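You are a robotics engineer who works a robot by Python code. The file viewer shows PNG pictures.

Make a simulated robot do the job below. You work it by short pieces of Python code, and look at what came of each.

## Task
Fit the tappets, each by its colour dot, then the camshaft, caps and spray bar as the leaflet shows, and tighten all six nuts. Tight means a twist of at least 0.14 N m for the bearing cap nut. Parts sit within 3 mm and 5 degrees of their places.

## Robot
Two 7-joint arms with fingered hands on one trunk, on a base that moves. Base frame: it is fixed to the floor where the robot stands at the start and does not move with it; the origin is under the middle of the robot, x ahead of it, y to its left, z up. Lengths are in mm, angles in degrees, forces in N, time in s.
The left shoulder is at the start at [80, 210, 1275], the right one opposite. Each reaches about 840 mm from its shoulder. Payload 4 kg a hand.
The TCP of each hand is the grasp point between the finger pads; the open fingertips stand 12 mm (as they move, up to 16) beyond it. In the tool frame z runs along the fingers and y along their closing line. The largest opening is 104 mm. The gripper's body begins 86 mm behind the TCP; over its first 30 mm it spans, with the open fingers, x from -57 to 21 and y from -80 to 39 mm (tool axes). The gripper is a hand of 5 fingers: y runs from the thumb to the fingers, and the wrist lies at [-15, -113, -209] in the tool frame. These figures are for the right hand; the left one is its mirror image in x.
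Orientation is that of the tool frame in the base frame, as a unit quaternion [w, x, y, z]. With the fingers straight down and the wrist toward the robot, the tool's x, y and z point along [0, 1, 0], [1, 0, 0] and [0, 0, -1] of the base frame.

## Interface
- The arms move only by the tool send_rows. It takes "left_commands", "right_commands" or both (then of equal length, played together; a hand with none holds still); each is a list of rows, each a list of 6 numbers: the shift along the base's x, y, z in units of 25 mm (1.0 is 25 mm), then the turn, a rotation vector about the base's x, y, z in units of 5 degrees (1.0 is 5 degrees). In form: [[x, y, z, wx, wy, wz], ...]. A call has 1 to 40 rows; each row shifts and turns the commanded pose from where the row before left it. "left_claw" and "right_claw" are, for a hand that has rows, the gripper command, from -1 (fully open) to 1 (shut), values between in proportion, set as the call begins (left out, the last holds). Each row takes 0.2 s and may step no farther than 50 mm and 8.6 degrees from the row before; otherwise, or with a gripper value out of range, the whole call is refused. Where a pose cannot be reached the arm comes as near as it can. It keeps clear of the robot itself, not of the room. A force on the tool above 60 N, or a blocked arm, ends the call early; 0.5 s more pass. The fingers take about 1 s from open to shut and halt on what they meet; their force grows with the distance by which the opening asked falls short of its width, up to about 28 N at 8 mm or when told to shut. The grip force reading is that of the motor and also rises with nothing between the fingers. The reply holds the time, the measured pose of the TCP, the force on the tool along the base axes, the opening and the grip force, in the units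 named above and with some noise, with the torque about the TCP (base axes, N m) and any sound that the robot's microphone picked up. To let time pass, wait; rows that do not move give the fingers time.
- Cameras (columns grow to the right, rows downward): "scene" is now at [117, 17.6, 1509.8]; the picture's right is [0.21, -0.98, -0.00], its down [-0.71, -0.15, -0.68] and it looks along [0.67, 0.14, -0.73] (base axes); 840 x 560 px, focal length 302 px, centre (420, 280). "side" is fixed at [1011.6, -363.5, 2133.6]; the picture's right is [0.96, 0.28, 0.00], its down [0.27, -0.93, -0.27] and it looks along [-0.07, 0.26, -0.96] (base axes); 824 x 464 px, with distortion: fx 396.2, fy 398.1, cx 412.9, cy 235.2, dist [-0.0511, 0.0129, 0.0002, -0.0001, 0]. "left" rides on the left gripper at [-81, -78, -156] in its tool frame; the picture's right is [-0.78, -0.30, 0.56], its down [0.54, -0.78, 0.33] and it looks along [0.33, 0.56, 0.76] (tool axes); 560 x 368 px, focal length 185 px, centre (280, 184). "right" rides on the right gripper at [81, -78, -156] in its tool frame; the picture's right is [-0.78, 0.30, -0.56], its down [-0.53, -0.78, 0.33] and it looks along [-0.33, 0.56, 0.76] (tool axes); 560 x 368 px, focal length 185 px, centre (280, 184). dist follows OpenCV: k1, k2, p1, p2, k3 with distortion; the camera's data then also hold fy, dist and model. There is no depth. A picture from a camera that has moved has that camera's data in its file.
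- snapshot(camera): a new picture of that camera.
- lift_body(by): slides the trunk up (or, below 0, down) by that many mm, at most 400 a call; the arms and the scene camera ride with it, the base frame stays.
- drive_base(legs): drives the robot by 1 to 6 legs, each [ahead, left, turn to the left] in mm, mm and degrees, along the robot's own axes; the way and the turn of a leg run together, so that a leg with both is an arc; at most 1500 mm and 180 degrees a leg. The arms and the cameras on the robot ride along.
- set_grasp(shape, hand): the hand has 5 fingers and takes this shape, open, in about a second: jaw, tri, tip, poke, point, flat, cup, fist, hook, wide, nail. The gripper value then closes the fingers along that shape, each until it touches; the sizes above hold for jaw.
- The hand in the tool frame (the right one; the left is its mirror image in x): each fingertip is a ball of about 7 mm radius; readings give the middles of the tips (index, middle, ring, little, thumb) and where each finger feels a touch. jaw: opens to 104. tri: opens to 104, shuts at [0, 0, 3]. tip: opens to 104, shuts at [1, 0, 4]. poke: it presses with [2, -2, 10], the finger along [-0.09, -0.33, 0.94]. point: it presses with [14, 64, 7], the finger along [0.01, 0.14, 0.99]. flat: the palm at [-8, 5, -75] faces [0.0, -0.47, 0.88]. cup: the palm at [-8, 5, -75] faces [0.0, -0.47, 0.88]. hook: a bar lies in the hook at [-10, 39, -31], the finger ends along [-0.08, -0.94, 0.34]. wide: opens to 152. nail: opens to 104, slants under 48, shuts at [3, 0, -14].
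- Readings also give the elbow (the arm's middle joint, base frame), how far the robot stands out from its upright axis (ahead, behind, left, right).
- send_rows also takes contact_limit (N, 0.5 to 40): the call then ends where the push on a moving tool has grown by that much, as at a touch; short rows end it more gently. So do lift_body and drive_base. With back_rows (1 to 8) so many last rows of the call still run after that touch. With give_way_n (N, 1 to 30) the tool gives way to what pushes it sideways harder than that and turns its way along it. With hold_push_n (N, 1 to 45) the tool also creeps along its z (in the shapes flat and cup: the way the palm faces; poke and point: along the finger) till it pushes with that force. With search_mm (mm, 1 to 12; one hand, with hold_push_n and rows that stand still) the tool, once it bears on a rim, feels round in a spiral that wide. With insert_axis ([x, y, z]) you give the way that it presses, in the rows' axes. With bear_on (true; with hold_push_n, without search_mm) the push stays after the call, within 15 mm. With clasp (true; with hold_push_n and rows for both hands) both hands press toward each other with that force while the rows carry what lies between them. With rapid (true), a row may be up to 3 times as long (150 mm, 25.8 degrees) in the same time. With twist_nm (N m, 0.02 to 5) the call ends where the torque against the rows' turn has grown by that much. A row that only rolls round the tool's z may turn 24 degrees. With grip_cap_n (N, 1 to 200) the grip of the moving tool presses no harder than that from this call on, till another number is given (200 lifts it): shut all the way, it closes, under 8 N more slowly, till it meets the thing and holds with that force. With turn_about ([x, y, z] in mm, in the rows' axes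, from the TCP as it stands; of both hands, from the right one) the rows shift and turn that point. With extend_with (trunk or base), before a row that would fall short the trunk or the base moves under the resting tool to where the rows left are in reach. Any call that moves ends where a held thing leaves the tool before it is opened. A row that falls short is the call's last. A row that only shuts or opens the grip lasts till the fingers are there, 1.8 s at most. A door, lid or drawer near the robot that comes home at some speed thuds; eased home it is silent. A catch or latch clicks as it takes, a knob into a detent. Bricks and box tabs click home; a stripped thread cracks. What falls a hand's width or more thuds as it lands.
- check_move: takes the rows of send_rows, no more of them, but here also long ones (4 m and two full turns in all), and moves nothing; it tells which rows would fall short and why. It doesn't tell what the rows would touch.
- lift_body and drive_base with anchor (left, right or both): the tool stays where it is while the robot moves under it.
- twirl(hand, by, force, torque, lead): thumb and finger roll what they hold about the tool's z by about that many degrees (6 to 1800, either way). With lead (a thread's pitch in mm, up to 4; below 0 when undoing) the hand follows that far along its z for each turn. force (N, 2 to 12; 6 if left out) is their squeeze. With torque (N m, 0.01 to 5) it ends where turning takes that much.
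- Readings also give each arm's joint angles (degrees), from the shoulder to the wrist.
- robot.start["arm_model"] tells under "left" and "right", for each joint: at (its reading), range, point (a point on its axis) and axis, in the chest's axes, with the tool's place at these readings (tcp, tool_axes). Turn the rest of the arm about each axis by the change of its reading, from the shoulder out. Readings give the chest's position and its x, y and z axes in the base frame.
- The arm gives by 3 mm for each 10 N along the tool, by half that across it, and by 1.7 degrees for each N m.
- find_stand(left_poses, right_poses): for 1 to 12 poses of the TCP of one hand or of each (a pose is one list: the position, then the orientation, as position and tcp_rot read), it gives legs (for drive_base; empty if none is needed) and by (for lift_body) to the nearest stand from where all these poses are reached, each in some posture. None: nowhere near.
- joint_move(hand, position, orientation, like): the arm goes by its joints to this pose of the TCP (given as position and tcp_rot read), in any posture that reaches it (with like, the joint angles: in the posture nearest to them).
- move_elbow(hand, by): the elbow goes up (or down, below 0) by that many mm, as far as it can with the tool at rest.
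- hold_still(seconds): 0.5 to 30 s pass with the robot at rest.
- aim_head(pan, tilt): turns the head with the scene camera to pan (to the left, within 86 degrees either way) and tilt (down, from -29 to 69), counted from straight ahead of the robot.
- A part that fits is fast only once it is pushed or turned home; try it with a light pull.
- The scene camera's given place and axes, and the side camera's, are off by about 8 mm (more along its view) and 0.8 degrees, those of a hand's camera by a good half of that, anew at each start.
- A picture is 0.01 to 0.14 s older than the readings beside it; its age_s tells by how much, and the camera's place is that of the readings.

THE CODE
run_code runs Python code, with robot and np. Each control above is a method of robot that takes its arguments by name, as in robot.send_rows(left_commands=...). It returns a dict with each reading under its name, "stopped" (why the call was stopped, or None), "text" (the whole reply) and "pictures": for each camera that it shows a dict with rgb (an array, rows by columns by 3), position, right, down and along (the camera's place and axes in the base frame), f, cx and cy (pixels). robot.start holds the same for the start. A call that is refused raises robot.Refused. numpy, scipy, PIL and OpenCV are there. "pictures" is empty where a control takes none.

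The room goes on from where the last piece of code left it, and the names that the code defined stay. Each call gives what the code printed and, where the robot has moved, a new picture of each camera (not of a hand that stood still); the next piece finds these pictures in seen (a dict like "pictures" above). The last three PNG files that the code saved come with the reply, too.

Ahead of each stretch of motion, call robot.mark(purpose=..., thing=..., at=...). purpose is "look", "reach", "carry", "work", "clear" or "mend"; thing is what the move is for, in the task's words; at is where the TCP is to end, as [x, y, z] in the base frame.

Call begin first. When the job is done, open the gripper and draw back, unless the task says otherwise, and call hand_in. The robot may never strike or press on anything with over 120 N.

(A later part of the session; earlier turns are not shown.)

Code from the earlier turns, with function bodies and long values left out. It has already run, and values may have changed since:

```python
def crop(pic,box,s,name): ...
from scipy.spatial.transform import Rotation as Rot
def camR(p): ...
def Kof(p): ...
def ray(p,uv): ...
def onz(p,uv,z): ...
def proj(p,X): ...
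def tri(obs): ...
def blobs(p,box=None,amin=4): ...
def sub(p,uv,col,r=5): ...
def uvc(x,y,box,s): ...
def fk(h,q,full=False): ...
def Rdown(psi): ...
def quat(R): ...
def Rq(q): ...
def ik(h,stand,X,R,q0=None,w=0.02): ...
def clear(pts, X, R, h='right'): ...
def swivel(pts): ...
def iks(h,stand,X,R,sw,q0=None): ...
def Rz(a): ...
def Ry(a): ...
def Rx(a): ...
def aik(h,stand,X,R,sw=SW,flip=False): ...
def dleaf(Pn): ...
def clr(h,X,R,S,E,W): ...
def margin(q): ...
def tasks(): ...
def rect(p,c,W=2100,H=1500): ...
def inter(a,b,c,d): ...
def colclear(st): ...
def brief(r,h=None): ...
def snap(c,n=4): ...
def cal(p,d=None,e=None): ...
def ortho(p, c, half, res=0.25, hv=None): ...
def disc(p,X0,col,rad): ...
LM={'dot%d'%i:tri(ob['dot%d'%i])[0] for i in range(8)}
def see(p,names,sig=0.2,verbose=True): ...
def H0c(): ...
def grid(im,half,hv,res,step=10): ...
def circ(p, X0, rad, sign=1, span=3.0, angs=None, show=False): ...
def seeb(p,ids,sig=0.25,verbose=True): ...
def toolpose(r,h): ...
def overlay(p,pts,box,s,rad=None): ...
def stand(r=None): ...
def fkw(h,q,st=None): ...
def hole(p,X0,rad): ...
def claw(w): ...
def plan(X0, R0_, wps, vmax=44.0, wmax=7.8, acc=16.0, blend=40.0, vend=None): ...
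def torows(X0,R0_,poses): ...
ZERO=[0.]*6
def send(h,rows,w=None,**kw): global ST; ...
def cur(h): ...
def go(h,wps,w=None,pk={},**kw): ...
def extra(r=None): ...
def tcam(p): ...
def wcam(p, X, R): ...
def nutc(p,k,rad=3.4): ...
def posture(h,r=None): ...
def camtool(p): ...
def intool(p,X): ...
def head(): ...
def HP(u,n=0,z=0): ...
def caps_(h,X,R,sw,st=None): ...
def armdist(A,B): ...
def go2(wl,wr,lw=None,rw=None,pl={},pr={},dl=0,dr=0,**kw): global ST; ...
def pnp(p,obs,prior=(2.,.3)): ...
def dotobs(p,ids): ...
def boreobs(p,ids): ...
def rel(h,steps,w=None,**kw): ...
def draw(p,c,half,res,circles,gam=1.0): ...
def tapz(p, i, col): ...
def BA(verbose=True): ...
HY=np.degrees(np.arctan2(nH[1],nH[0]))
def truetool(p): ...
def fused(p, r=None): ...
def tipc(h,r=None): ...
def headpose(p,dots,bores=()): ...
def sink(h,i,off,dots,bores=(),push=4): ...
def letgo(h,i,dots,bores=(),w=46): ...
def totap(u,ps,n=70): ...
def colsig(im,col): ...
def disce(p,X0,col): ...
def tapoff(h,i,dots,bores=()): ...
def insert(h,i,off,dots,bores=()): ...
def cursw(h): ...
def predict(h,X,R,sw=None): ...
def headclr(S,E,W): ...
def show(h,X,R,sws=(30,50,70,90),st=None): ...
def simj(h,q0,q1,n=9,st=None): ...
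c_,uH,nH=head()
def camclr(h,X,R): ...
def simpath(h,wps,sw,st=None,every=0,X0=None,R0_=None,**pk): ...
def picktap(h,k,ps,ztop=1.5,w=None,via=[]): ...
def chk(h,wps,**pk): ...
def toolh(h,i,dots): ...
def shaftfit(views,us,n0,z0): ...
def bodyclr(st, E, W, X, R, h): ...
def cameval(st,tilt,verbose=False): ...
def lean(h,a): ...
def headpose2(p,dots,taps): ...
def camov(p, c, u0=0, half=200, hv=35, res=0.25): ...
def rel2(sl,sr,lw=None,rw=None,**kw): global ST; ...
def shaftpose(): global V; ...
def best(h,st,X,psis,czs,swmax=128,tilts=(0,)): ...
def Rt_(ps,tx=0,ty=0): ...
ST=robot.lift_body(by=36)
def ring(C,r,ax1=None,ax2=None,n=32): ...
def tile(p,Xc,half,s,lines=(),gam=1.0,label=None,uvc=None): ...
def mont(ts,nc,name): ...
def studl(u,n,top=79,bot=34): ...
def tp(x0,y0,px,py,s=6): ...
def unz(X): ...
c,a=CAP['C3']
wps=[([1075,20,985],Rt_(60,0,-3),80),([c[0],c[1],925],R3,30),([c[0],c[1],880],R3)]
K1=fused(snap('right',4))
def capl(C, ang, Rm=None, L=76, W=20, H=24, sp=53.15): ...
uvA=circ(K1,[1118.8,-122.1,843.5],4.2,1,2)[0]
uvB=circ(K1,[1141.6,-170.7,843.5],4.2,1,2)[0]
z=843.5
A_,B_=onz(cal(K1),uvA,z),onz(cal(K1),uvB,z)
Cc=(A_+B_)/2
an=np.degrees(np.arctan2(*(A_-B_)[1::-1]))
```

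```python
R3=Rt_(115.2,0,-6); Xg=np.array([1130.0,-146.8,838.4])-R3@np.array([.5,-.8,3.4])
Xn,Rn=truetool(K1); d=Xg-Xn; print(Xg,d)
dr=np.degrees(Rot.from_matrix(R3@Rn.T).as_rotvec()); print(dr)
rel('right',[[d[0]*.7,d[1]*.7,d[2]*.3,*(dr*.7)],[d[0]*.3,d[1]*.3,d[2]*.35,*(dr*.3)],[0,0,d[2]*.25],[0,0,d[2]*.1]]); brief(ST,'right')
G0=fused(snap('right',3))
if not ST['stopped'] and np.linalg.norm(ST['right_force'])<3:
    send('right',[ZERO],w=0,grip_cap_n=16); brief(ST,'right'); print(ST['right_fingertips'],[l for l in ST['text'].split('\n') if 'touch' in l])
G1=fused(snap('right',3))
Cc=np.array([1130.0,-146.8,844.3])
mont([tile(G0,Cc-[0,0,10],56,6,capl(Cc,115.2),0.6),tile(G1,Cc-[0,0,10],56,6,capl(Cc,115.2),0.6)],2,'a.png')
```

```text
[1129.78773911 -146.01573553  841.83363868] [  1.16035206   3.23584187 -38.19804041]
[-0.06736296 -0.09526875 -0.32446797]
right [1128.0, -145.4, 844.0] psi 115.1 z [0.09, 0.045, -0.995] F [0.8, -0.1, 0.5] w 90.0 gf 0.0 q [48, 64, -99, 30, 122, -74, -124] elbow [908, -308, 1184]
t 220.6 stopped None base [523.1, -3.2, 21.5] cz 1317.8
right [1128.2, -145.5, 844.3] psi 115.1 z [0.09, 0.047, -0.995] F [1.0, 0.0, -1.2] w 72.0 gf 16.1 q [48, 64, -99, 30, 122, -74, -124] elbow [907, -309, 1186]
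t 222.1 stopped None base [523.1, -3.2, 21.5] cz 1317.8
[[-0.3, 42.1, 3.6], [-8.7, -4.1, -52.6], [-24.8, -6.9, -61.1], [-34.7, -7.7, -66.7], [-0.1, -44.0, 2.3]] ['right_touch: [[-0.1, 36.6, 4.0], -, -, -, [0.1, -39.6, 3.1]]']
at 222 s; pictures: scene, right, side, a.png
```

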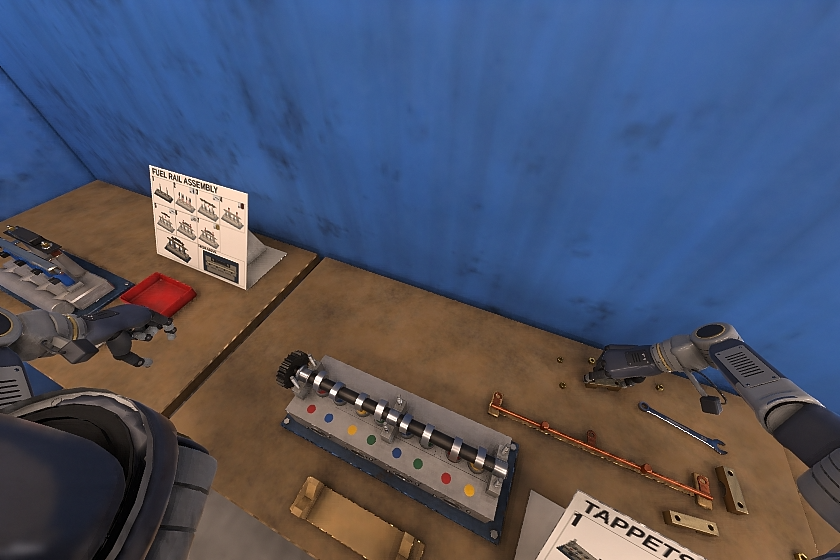

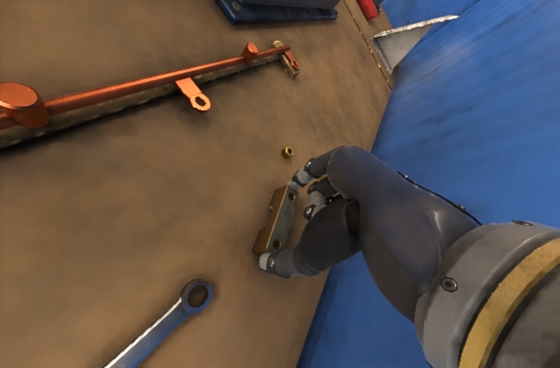

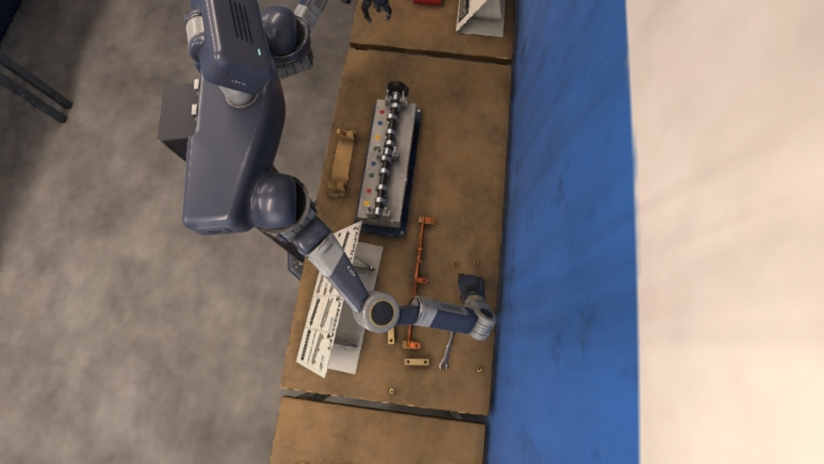

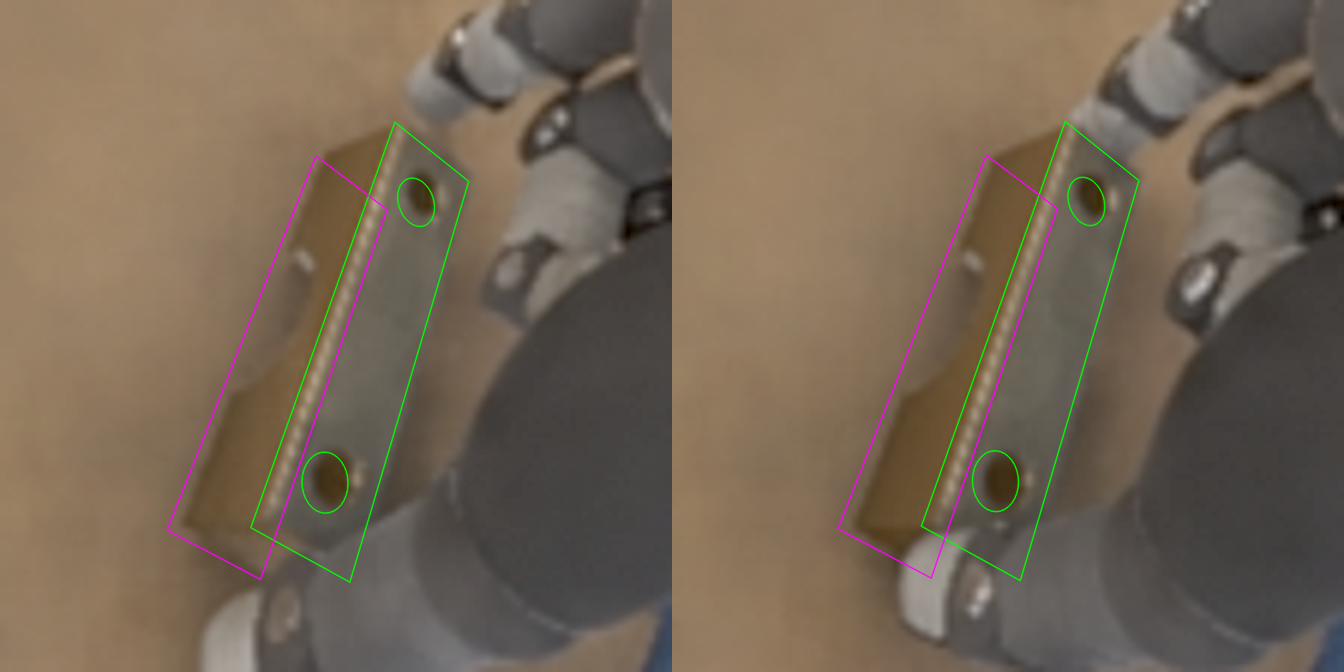

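```python
print(cursw('right'))
X,R=cur('right'); RP=Rt_(HY,0,-6)
Xh=HP(-208.7,1.3,114)
wps=[(X+[0,0,70],R,40),([1060,20,1000],Rt_(60,0,-6),100),(HP(-185,120,135),Rt_(HY+8,0,-6),60),(Xh+[0,0,14],RP,14),(Xh,RP)]
for sw in (75,90,105): simpath('right',wps,sw,every=2 if sw==90 else 0)
chk('right',wps)
show('right',Xh,RP,(70,80,90,100)); show('right',HP(-208.7,1.3,58),RP,(70,80,90,100))
```

```text
90.98825081898241
rows 20 min arm,hand,margin,|q6|,head,cam [ 50.  24.  -9.  51. 180. 165.]
0 [1128 -146  855] unz [-406  307  -50] stud 344 [  49   65  -98   32  121  -75 -122] [ 75 247  30  75 297 340]
2 [1123 -134  919] unz [-394  304   14] stud 334 [  57   71  -99   50  120  -72 -108] [ 95 224  43  72 314 330]
4 [1105  -89  944] unz [-347  293   39] stud 301 [  63   73 -102   70  115  -57  -82] [ 98 184  44  57 319 263]
6 [1086  -44  967] unz [-300  282   62] stud 272 [  64   76 -104   85  100  -44  -50] [108 153  43  44 287 207]
8 [1065   -2  989] unz [-255  268   84] stud 246 [  61   78 -104   97   73  -40   -6] [122 133  43  40 247 174]
10 [1028   23 1007] unz [-224  235  103] stud 210 [  56   79 -105  109   49  -50   35] [133 132  38  50 214 165]
12 [ 977   33 1022] unz [-206  186  117] stud 160 [  49   81 -106  120   37  -68   67] [123 120  27  68 195 174]
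14 [ 921   39 1035] unz [-191  132  130] stud 108 [  35   82 -106  126   37  -91   94] [119 100  21  91 198 199]
16 [ 841   18 1036] unz [-199   50  131] stud 26 [  19   82 -110  135   43 -109  124] [114  51   6 109 202 201]
18 [ 796    1 1026] unz [-209    2  121] stud 24 [   6   81 -115  138   49 -115  144] [109  27   0 115 199 199]
19 [ 795    1 1019] unz [-209    1  114] stud 25 [   6   80 -117  137   47 -114  145] [104  24   1 114 193 193]
rows 20 min arm,hand,margin,|q6|,head,cam [ 75.  24.   0.  40. 193. 165.]
rows 20 min arm,hand,margin,|q6|,head,cam [ 98.  24.   9.  29. 194. 165.]
every row is in reach
   sw 70 [  14   63 -113  137   32 -126  128] E [ 943 -152 1187] arm 66 hand 24 head 174 marg -11
   sw 80 [  10   71 -115  137   40 -120  137] E [ 957 -130 1229] arm 86 hand 24 head 185 marg -5
   sw 90 [   6   80 -117  137   47 -114  145] E [ 963 -106 1273] arm 104 hand 24 head 193 marg 1
   sw 100 [   1   88 -120  137   53 -107  151] E [ 960  -81 1316] arm 118 hand 24 head 197 marg 8
   sw 70 [  18   59 -126  130   21 -117  129] E [ 937 -169 1173] arm 29 hand 23 head 133 marg -2
   sw 80 [  12   67 -127  130   29 -113  138] E [ 951 -138 1208] arm 44 hand 23 head 138 marg 2
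   sw 90 [   6   74 -129  130   36 -108  147] E [ 957 -105 1245] arm 59 hand 23 head 142 marg 7
   sw 100 [   0   81 -132  130   42 -102  154] E [ 955  -72 1281] arm 73 hand 23 head 145 marg 13
at 222 s; pictures: scene, side
```

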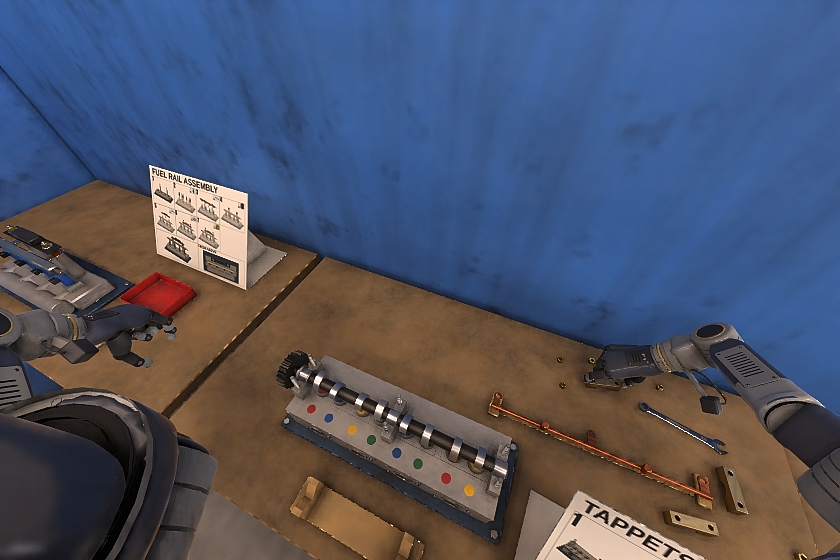

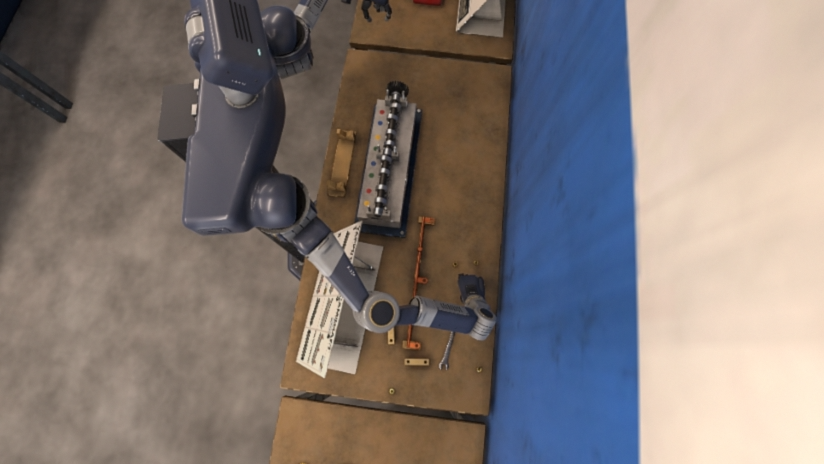

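```python
robot.mark(purpose='carry',thing='bearing cap',at=[float(v) for v in HP(-208.7,1.3,58)])
go('right',wps); print(cursw('right'),ST['right_fingertips'],ST.get('right_touch'))
H1=snap('right',5); crop(H1,(0,0,560,368),2.4,'a.png')
print({i:np.round(proj(cal(H1),LM['dot%d'%i])[0]).tolist() for i in range(8)})
```

```text
right [795.4, 2.3, 1018.6] psi 9.5 z [0.015, -0.107, -0.994] F [-0.8, 0.1, -0.7] w 70.4 gf 16.3 q [4, 81, -118, 137, 48, -112, 146] elbow [961, -101, 1282]
t 226.6 stopped None base [523.1, -3.2, 21.5] cz 1319.9
92.24991198792162 [[-0.3, 42.1, 3.6], [-8.2, -1.9, -58.5], [-24.5, -4.9, -65.2], [-36.9, -6.0, -70.2], [0.5, -43.3, 3.3]] [[-0.1, 37.0, 3.7], None, None, None, [0.6, -39.2, 3.0]]
{0: [-458.0, -56.0], 1: [-280.0, 27.0], 2: [-124.0, 101.0], 3: [-36.0, 142.0], 4: [50.0, 183.0], 5: [103.0, 207.0], 6: [157.0, 233.0], 7: [192.0, 249.0]}
at 227 s; pictures: scene, right, side, a.png
```

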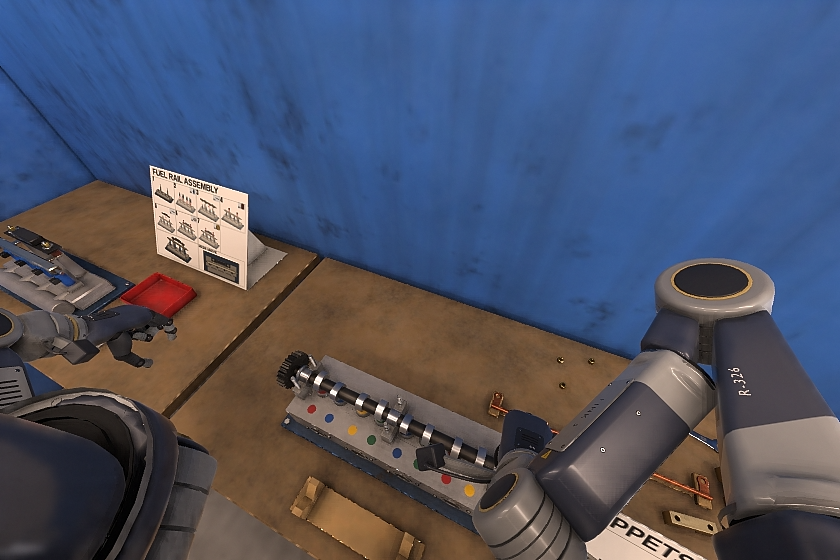

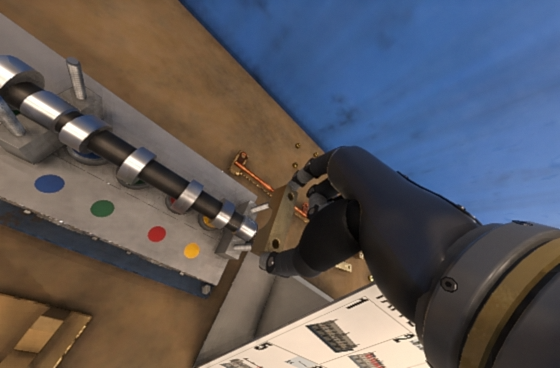

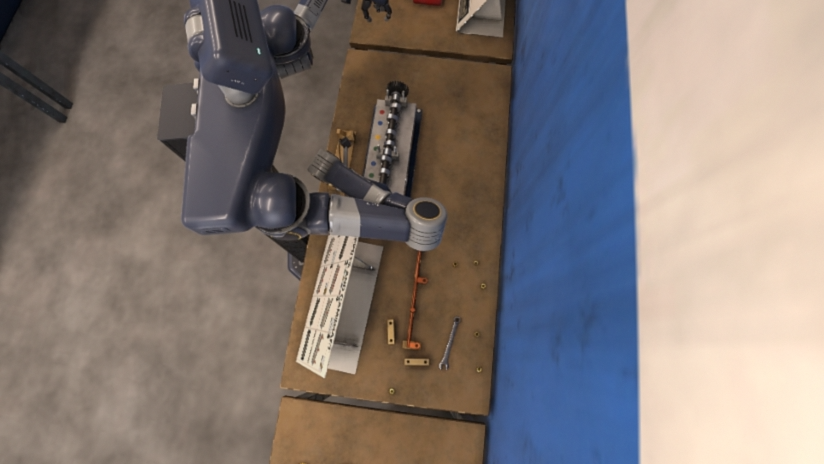

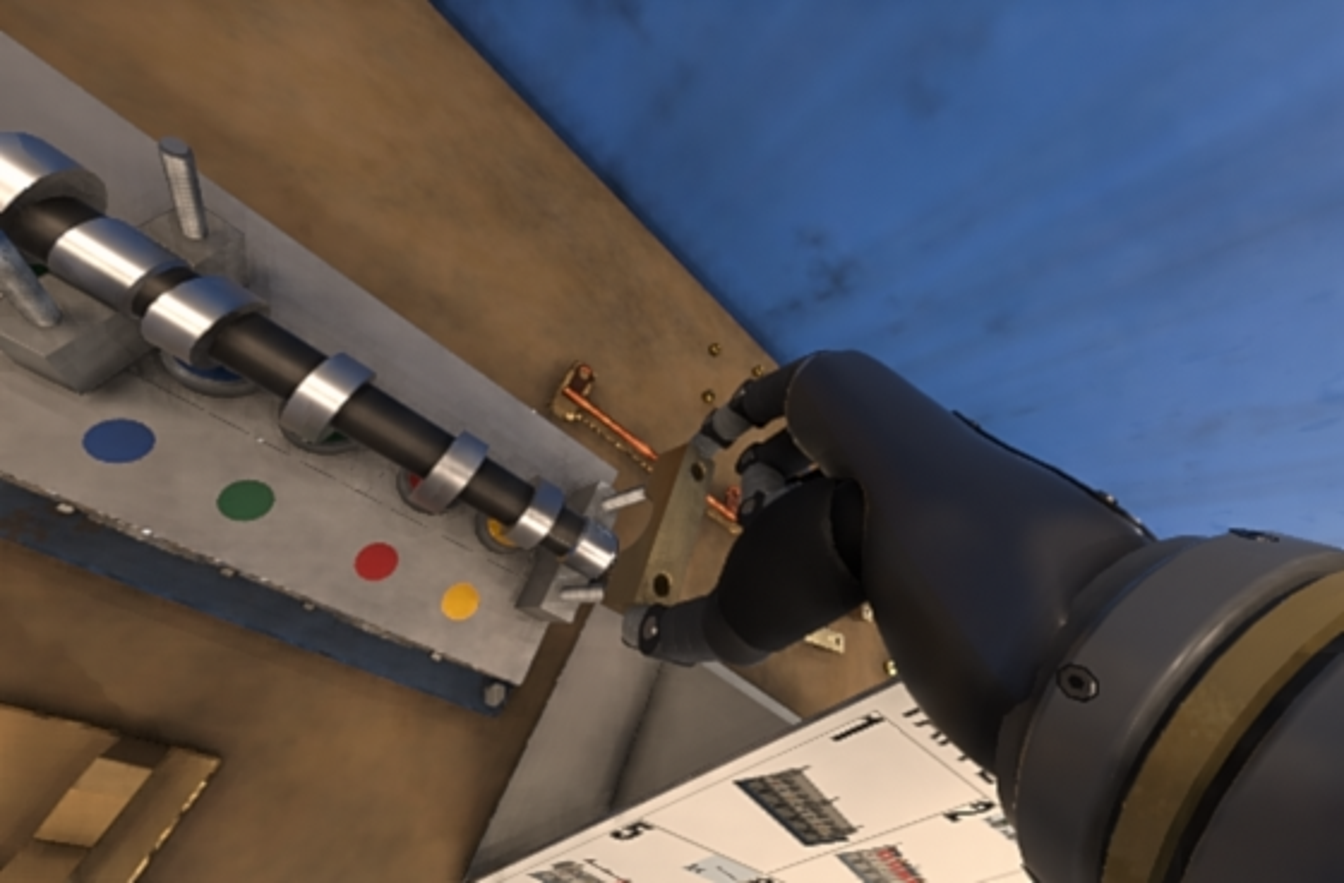

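```python
STU={'Lr':HP(208.7,26.35,79),'Lf':HP(208.6,-26.8,79),'Mr':HP(-.15,26.35,79),'Mf':HP(-.15,-26.82,79),'Rr':HP(-208.7,26.3,79),'Rf':HP(-208.7,-26.8,79)}
print(headpose(H1,[4,5,6,7])); Xt,Rt=truetool(H1); print(unz(Xt),unz(ST['right_position']),unz(camtool(H1)[0]))
def totool(p,X): Xt,Rt=truetool(p); return Rt.T@(np.array(X)-Xt)
def frtool(p,v): Xt,Rt=truetool(p); return Xt+Rt@np.array(v)
def capholes(p,C,ang,z=None):
    a=np.array([np.cos(np.radians(ang)),np.sin(np.radians(ang)),0])
    return [circ(p,np.array(C)+s*26.6*a,4.2,1,1.8) for s in (1,-1)]
def capfit(p,C,ang,sp=53.15):
    o=capholes(p,C,ang); q=cal(p); A_,B_=o[0][2],o[1][2]; k=sp/np.linalg.norm(A_-B_); c=q['position']+((A_+B_)/2-q['position'])*k
    return o,(A_+B_)/2,c,np.degrees(np.arctan2(*(A_-B_)[1::-1]))
obs=[]
for p in (K1,G0,G1):
    o,c0,c1,an=capfit(p,[1130,-146.8,844.3],115.2); obs.append(o); print(np.round(c0,2),np.round(c1,2),round(an,2),'tool',np.round(totool(p,c0),2),np.round(totool(p,c1),2),[round(x[1],2) for x in o],[round(x[3],2) for x in o])
for j in (0,1): print(tri([(cal(p),o[j][0]) for p,o in zip((K1,G0),obs)]))
Ct=totool(G1,capfit(G1,[1130,-146.8,844.3],115.2)[1]); Cw=frtool(H1,Ct)
o,c0,c1,an=capfit(H1,Cw,HY); print('now',unz(Cw),unz(c0),unz(c1),an-HY,np.round(totool(H1,c0),2),np.round(totool(H1,c1),2),[round(x[1],2) for x in o])
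L=[ring(STU[k],4) for k in STU]+[ring(STU[k]-[0,0,45],4) for k in STU]
mont([tile(H1,c0-[0,0,25],48,7,[],0.55),tile(H1,c0-[0,0,25],48,7,capl(c0,an,H=23)+L,0.55),tile(H1,STU['Mr']-[0,0,20],48,7,L,0.8),tile(G1,[1130,-146.8,820],48,7,capl(frtool(G1,Ct),115.2,H=23),0.55)],2,'a.png')
```

```text
(array([ 0.44, -0.69, -0.24,  0.14,  0.06, -0.15]), 0.03)
[-206.94    3.17  113.13] [-207.46    2.16  113.85] [-207.15    2.14  112.23]
[1129.97 -146.87  844.3 ] [1129.64 -147.58  845.39] 115.21 tool [ 1.48  1.5  35.77] [ 1.96  1.01 34.62] [np.float64(4.03), np.float64(4.21)] [np.float64(0.11), np.float64(0.1)]
[1130.11 -144.72  844.3 ] [1128.95 -147.09  847.27] 115.39 tool [-2.29 -0.63 -0.77] [-0.55 -2.28 -3.94] [np.float64(4.0), np.float64(4.2)] [np.float64(0.12), np.float64(0.11)]
[1130.4  -145.07  844.3 ] [1129.42 -147.07  846.81] 115.95 tool [-2.21 -0.89 -0.45] [-0.75 -2.28 -3.13] [np.float64(4.06), np.float64(4.12)] [np.float64(0.1), np.float64(0.1)]
(array([1115.46813491, -131.29027354,  855.53358172]), [[-0.1, -0.4], [0.1, 0.5]])
(array([1137.4183189 , -175.80931515,  854.21135495]), [[0.1, -0.5], [-0.0, 0.6]])
now [-209.1     2.3   113.82] [-208.53    1.53  113.82] [-207.78    0.92  114.92] 1.1817515201203914 [-1.64 -1.66 -0.51] [-1.01 -2.26 -1.68] [np.float64(3.87), np.float64(4.18)]
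at 227 s; pictures: a.png
```

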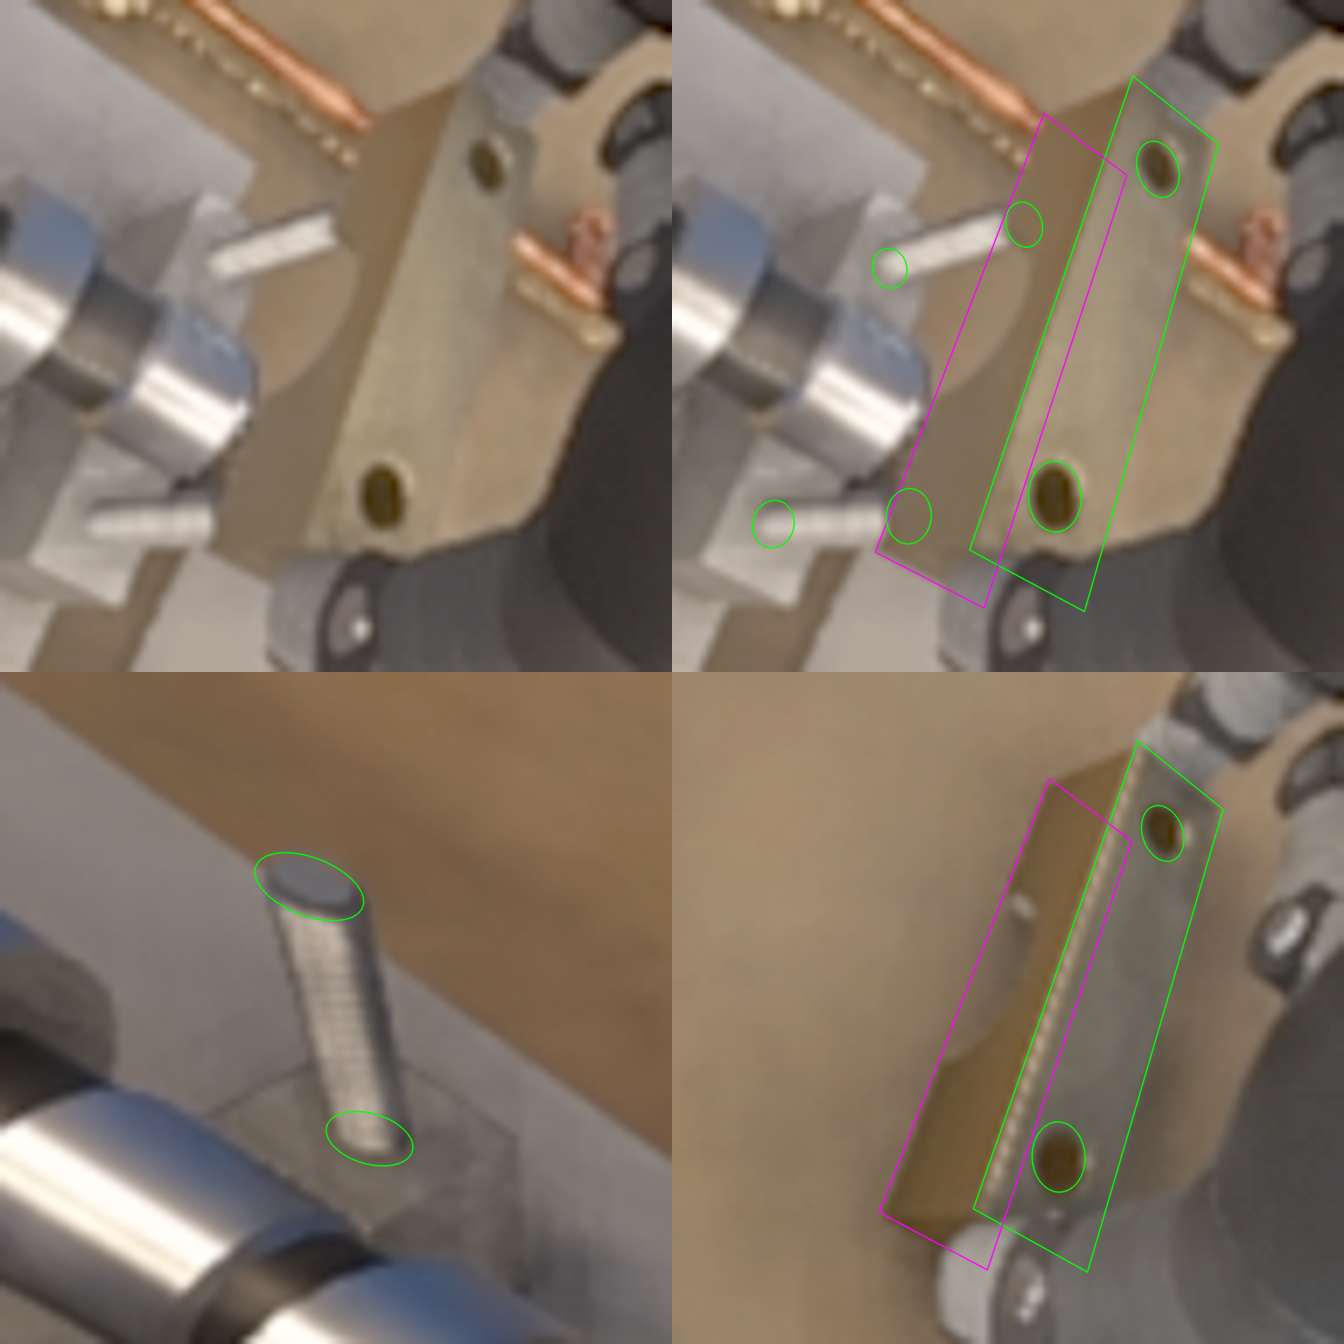

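```python
d=-0.2*uH-1.75*nH
rel('right',[[d[0],d[1],-4,0,0,-1.15],[0,0,-4.5]]); brief(ST,'right')
def capnow(dots,Ct,ped,n=5,name='a.png'):
    p=snap('right',n); e=headpose(p,dots); Cw=frtool(p,Ct)
    o,c0,c1,an=capfit(p,Cw,HY); T=(STU[ped+'r']+STU[ped+'f'])/2
    print(e,'tcp',unz(truetool(p)[0]),'cap(z by pick)',unz(c0),'cap(z by spacing)',unz(c1),'yaw %.2f'%(an-HY),'target',unz(T),'tool',np.round(totool(p,c0),2))
    L=[ring(STU[k],4) for k in STU]+[ring(STU[k]-[0,0,45],4) for k in STU]
    mont([tile(p,c0-[0,0,25],48,7,[],0.55),tile(p,c0-[0,0,25],48,7,capl(c0,an,H=23)+L,0.55)],2,name)
    return p,c0,c1,an
H2,c0,c1,an=capnow([4,5,6,7],totool(H1,c0),'R')
```

```text
right [794.0, 1.3, 1010.5] psi 8.1 z [0.009, -0.108, -0.994] F [-0.4, -1.0, -1.0] w 70.4 gf 16.2 q [2, 84, -120, 136, 51, -109, 150] elbow [959, -88, 1292]
t 227.5 stopped None base [523.1, -3.2, 21.5] cz 1316.1
(array([ 0.55,  0.04,  0.23,  0.17, -0.1 , -0.07]), 0.03) tcp [-207.87    1.56  104.9 ] cap(z by pick) [-2.0940e+02 -8.0000e-02  1.0559e+02] cap(z by spacing) [-208.62   -0.67  106.7 ] yaw -0.19 target [-208.7    -0.25   79.  ] tool [-1.62 -1.62 -0.51]
at 227 s; pictures: scene, right, side, a.png
```

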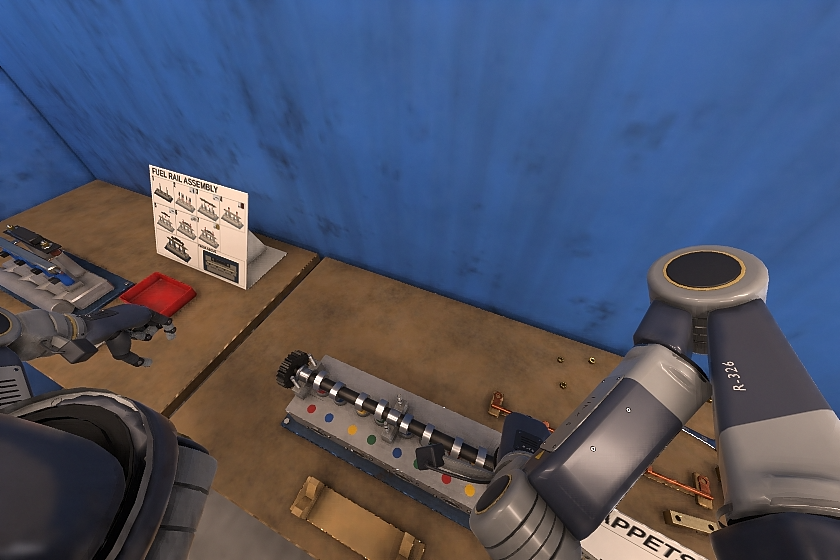

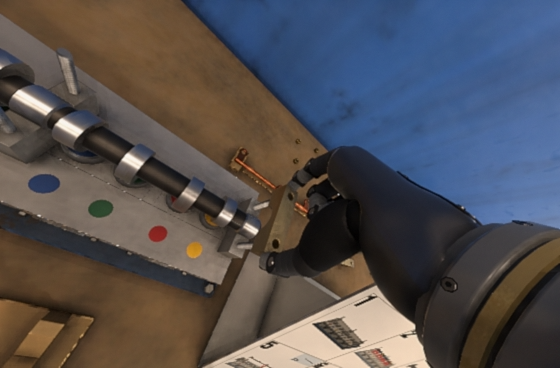

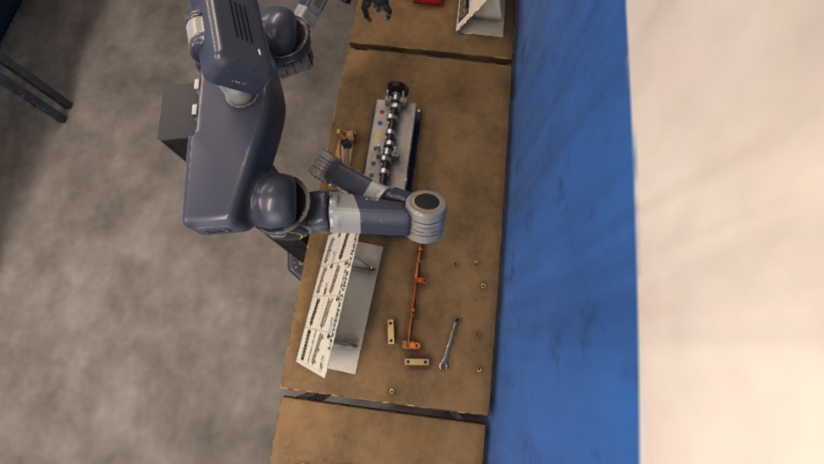

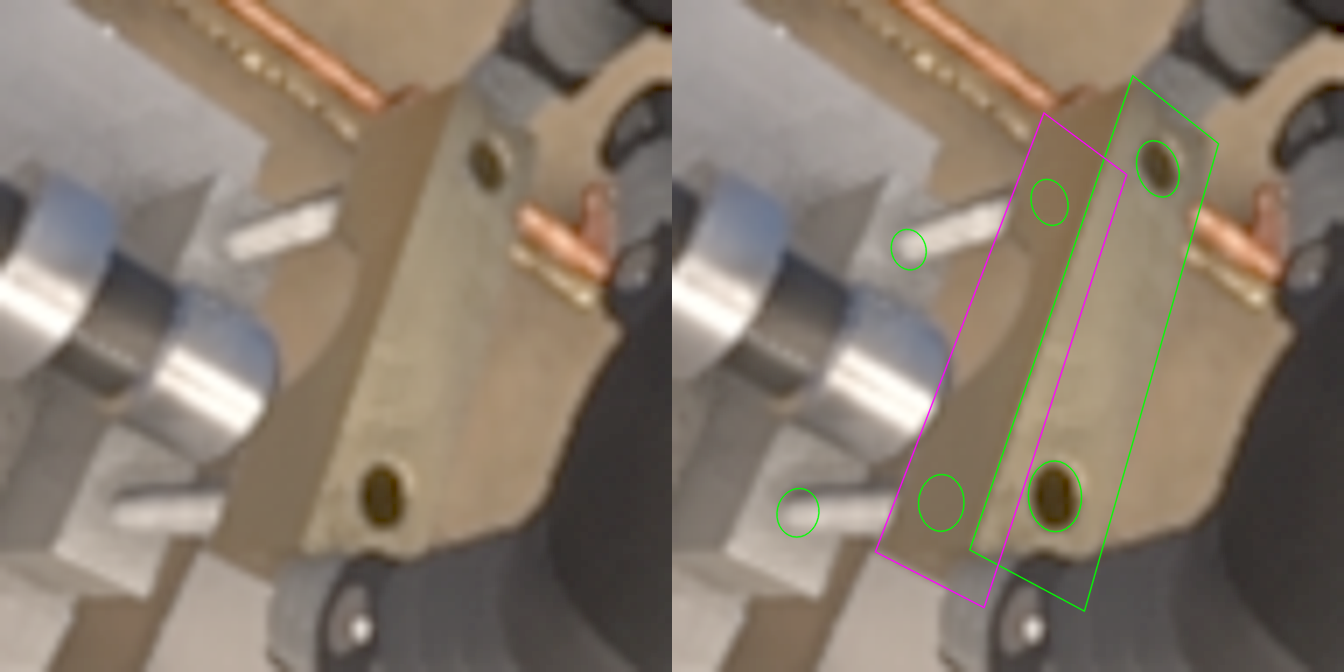

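```python
d=0.4*uH
rel('right',[[d[0],d[1],-2]]+[[0,0,-2.5]]*4,contact_limit=3); brief(ST,'right'); print(unz(ST['right_position']),ST['right_wrist_torque'],ST.get('right_touch'))
Ct3=np.array([-1.62,-1.62,-0.51])
H3,c0,c1,an=capnow([4,5,6,7],Ct3,'R')
```

```text
right [793.8, 0.3, 998.5] psi 8.2 z [0.009, -0.108, -0.994] F [0.0, 1.0, 0.2] w 70.3 gf 16.1 q [2, 82, -124, 135, 48, -108, 151] elbow [961, -88, 1284]
t 228.8 stopped None base [523.1, -3.2, 21.5] cz 1316.2
[-209.18    0.27   93.75] [0.05, 0.02, 0.04] [[0.9, 36.7, 3.8], None, None, None, [-0.1, -39.3, 2.9]]
(array([ 0.19, -0.54,  0.48,  0.14,  0.03, -0.07]), 0.06) tcp [-208.59    1.59   92.72] cap(z by pick) [-2.1014e+02 -9.0000e-02  9.3410e+01] cap(z by spacing) [-209.46   -0.61   94.37] yaw 0.20 target [-208.7    -0.25   79.  ] tool [-1.64 -1.66 -0.51]
at 229 s; pictures: scene, right, side, a.png
```

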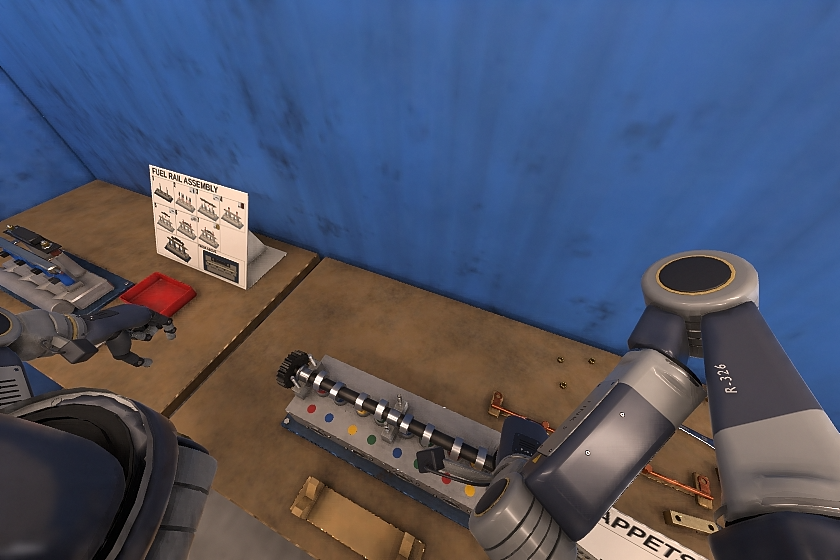

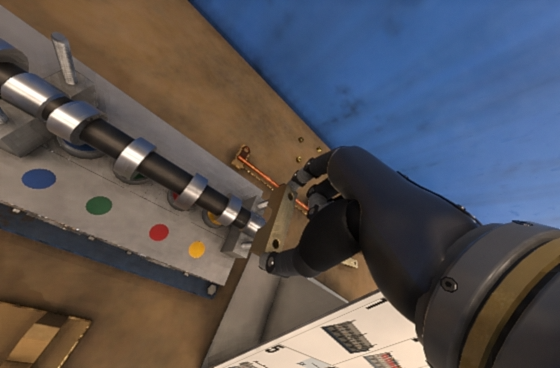

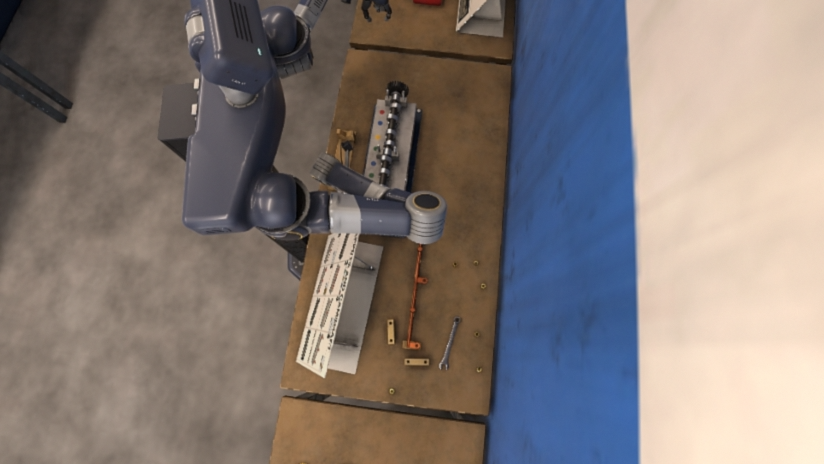

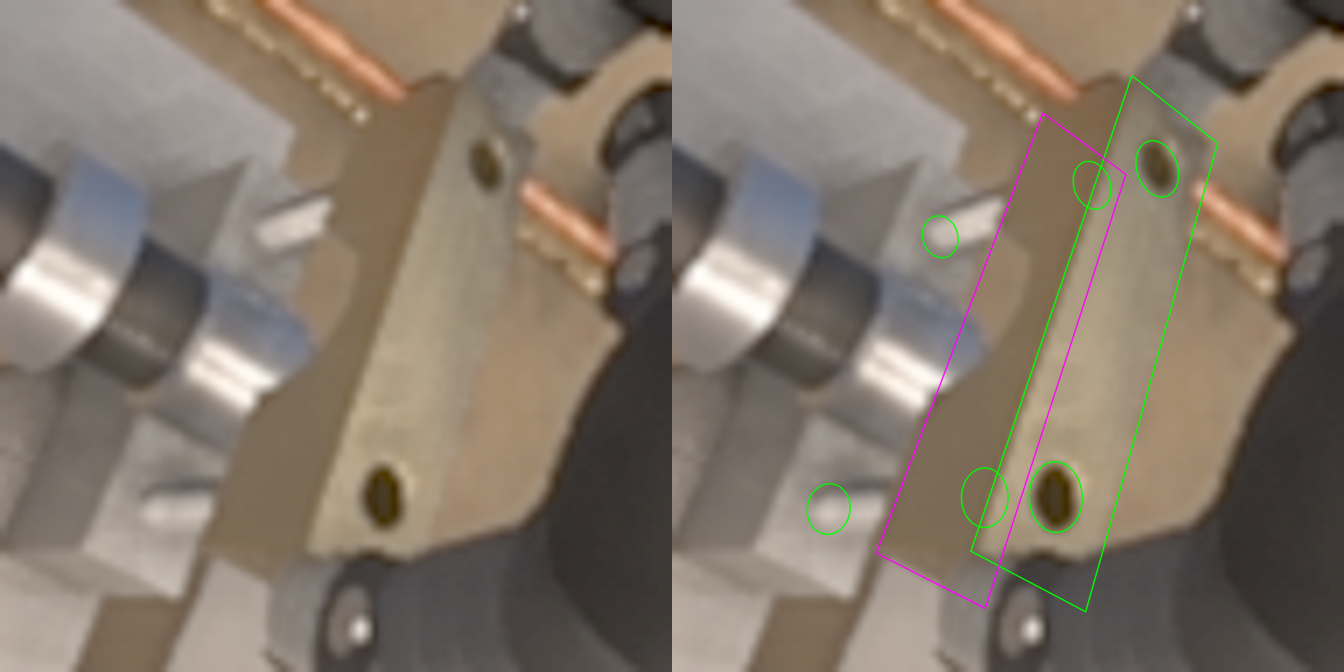

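```python
d=0.7*uH
rel('right',[[d[0],d[1],-4]]+[[0,0,-4.5]]*6+[[0,0,-2]]*4,contact_limit=4); brief(ST,'right'); print(unz(ST['right_position']),ST['right_wrist_torque'],ST.get('right_touch'))
H4,c0,c1,an=capnow([5,6,7],Ct3,'R')
```

```text
right [795.9, 2.0, 964.1] psi 8.2 z [0.012, -0.108, -0.994] F [-1.4, 1.5, -0.3] w 69.5 gf 16.3 q [1, 79, -130, 130, 42, -105, 152] elbow [958, -78, 1268]
t 231.4 stopped stopped in row 11 (right hand): the force on the tool changed by as much as was asked; the commanded pose now lies on the row's line, as far along as the tool got base [523.1, -3.2, 21.5] cz 1314.9
[-207.84    2.61   59.35] [0.01, -0.04, 0.03] [[1.0, 37.0, 4.6], None, None, None, [-0.4, -39.0, 2.5]]
(array([ 0.14,  0.08,  0.72,  0.07, -0.01, -0.03]), 0.01) tcp [-207.44    2.4    58.69] cap(z by pick) [-2.0883e+02  1.2000e-01  5.9380e+01] cap(z by spacing) [-206.32   -1.79   62.98] yaw -0.49 target [-208.7    -0.25   79.  ] tool [-1.49 -2.26 -0.52]
at 231 s; pictures: scene, right, side, a.png
```

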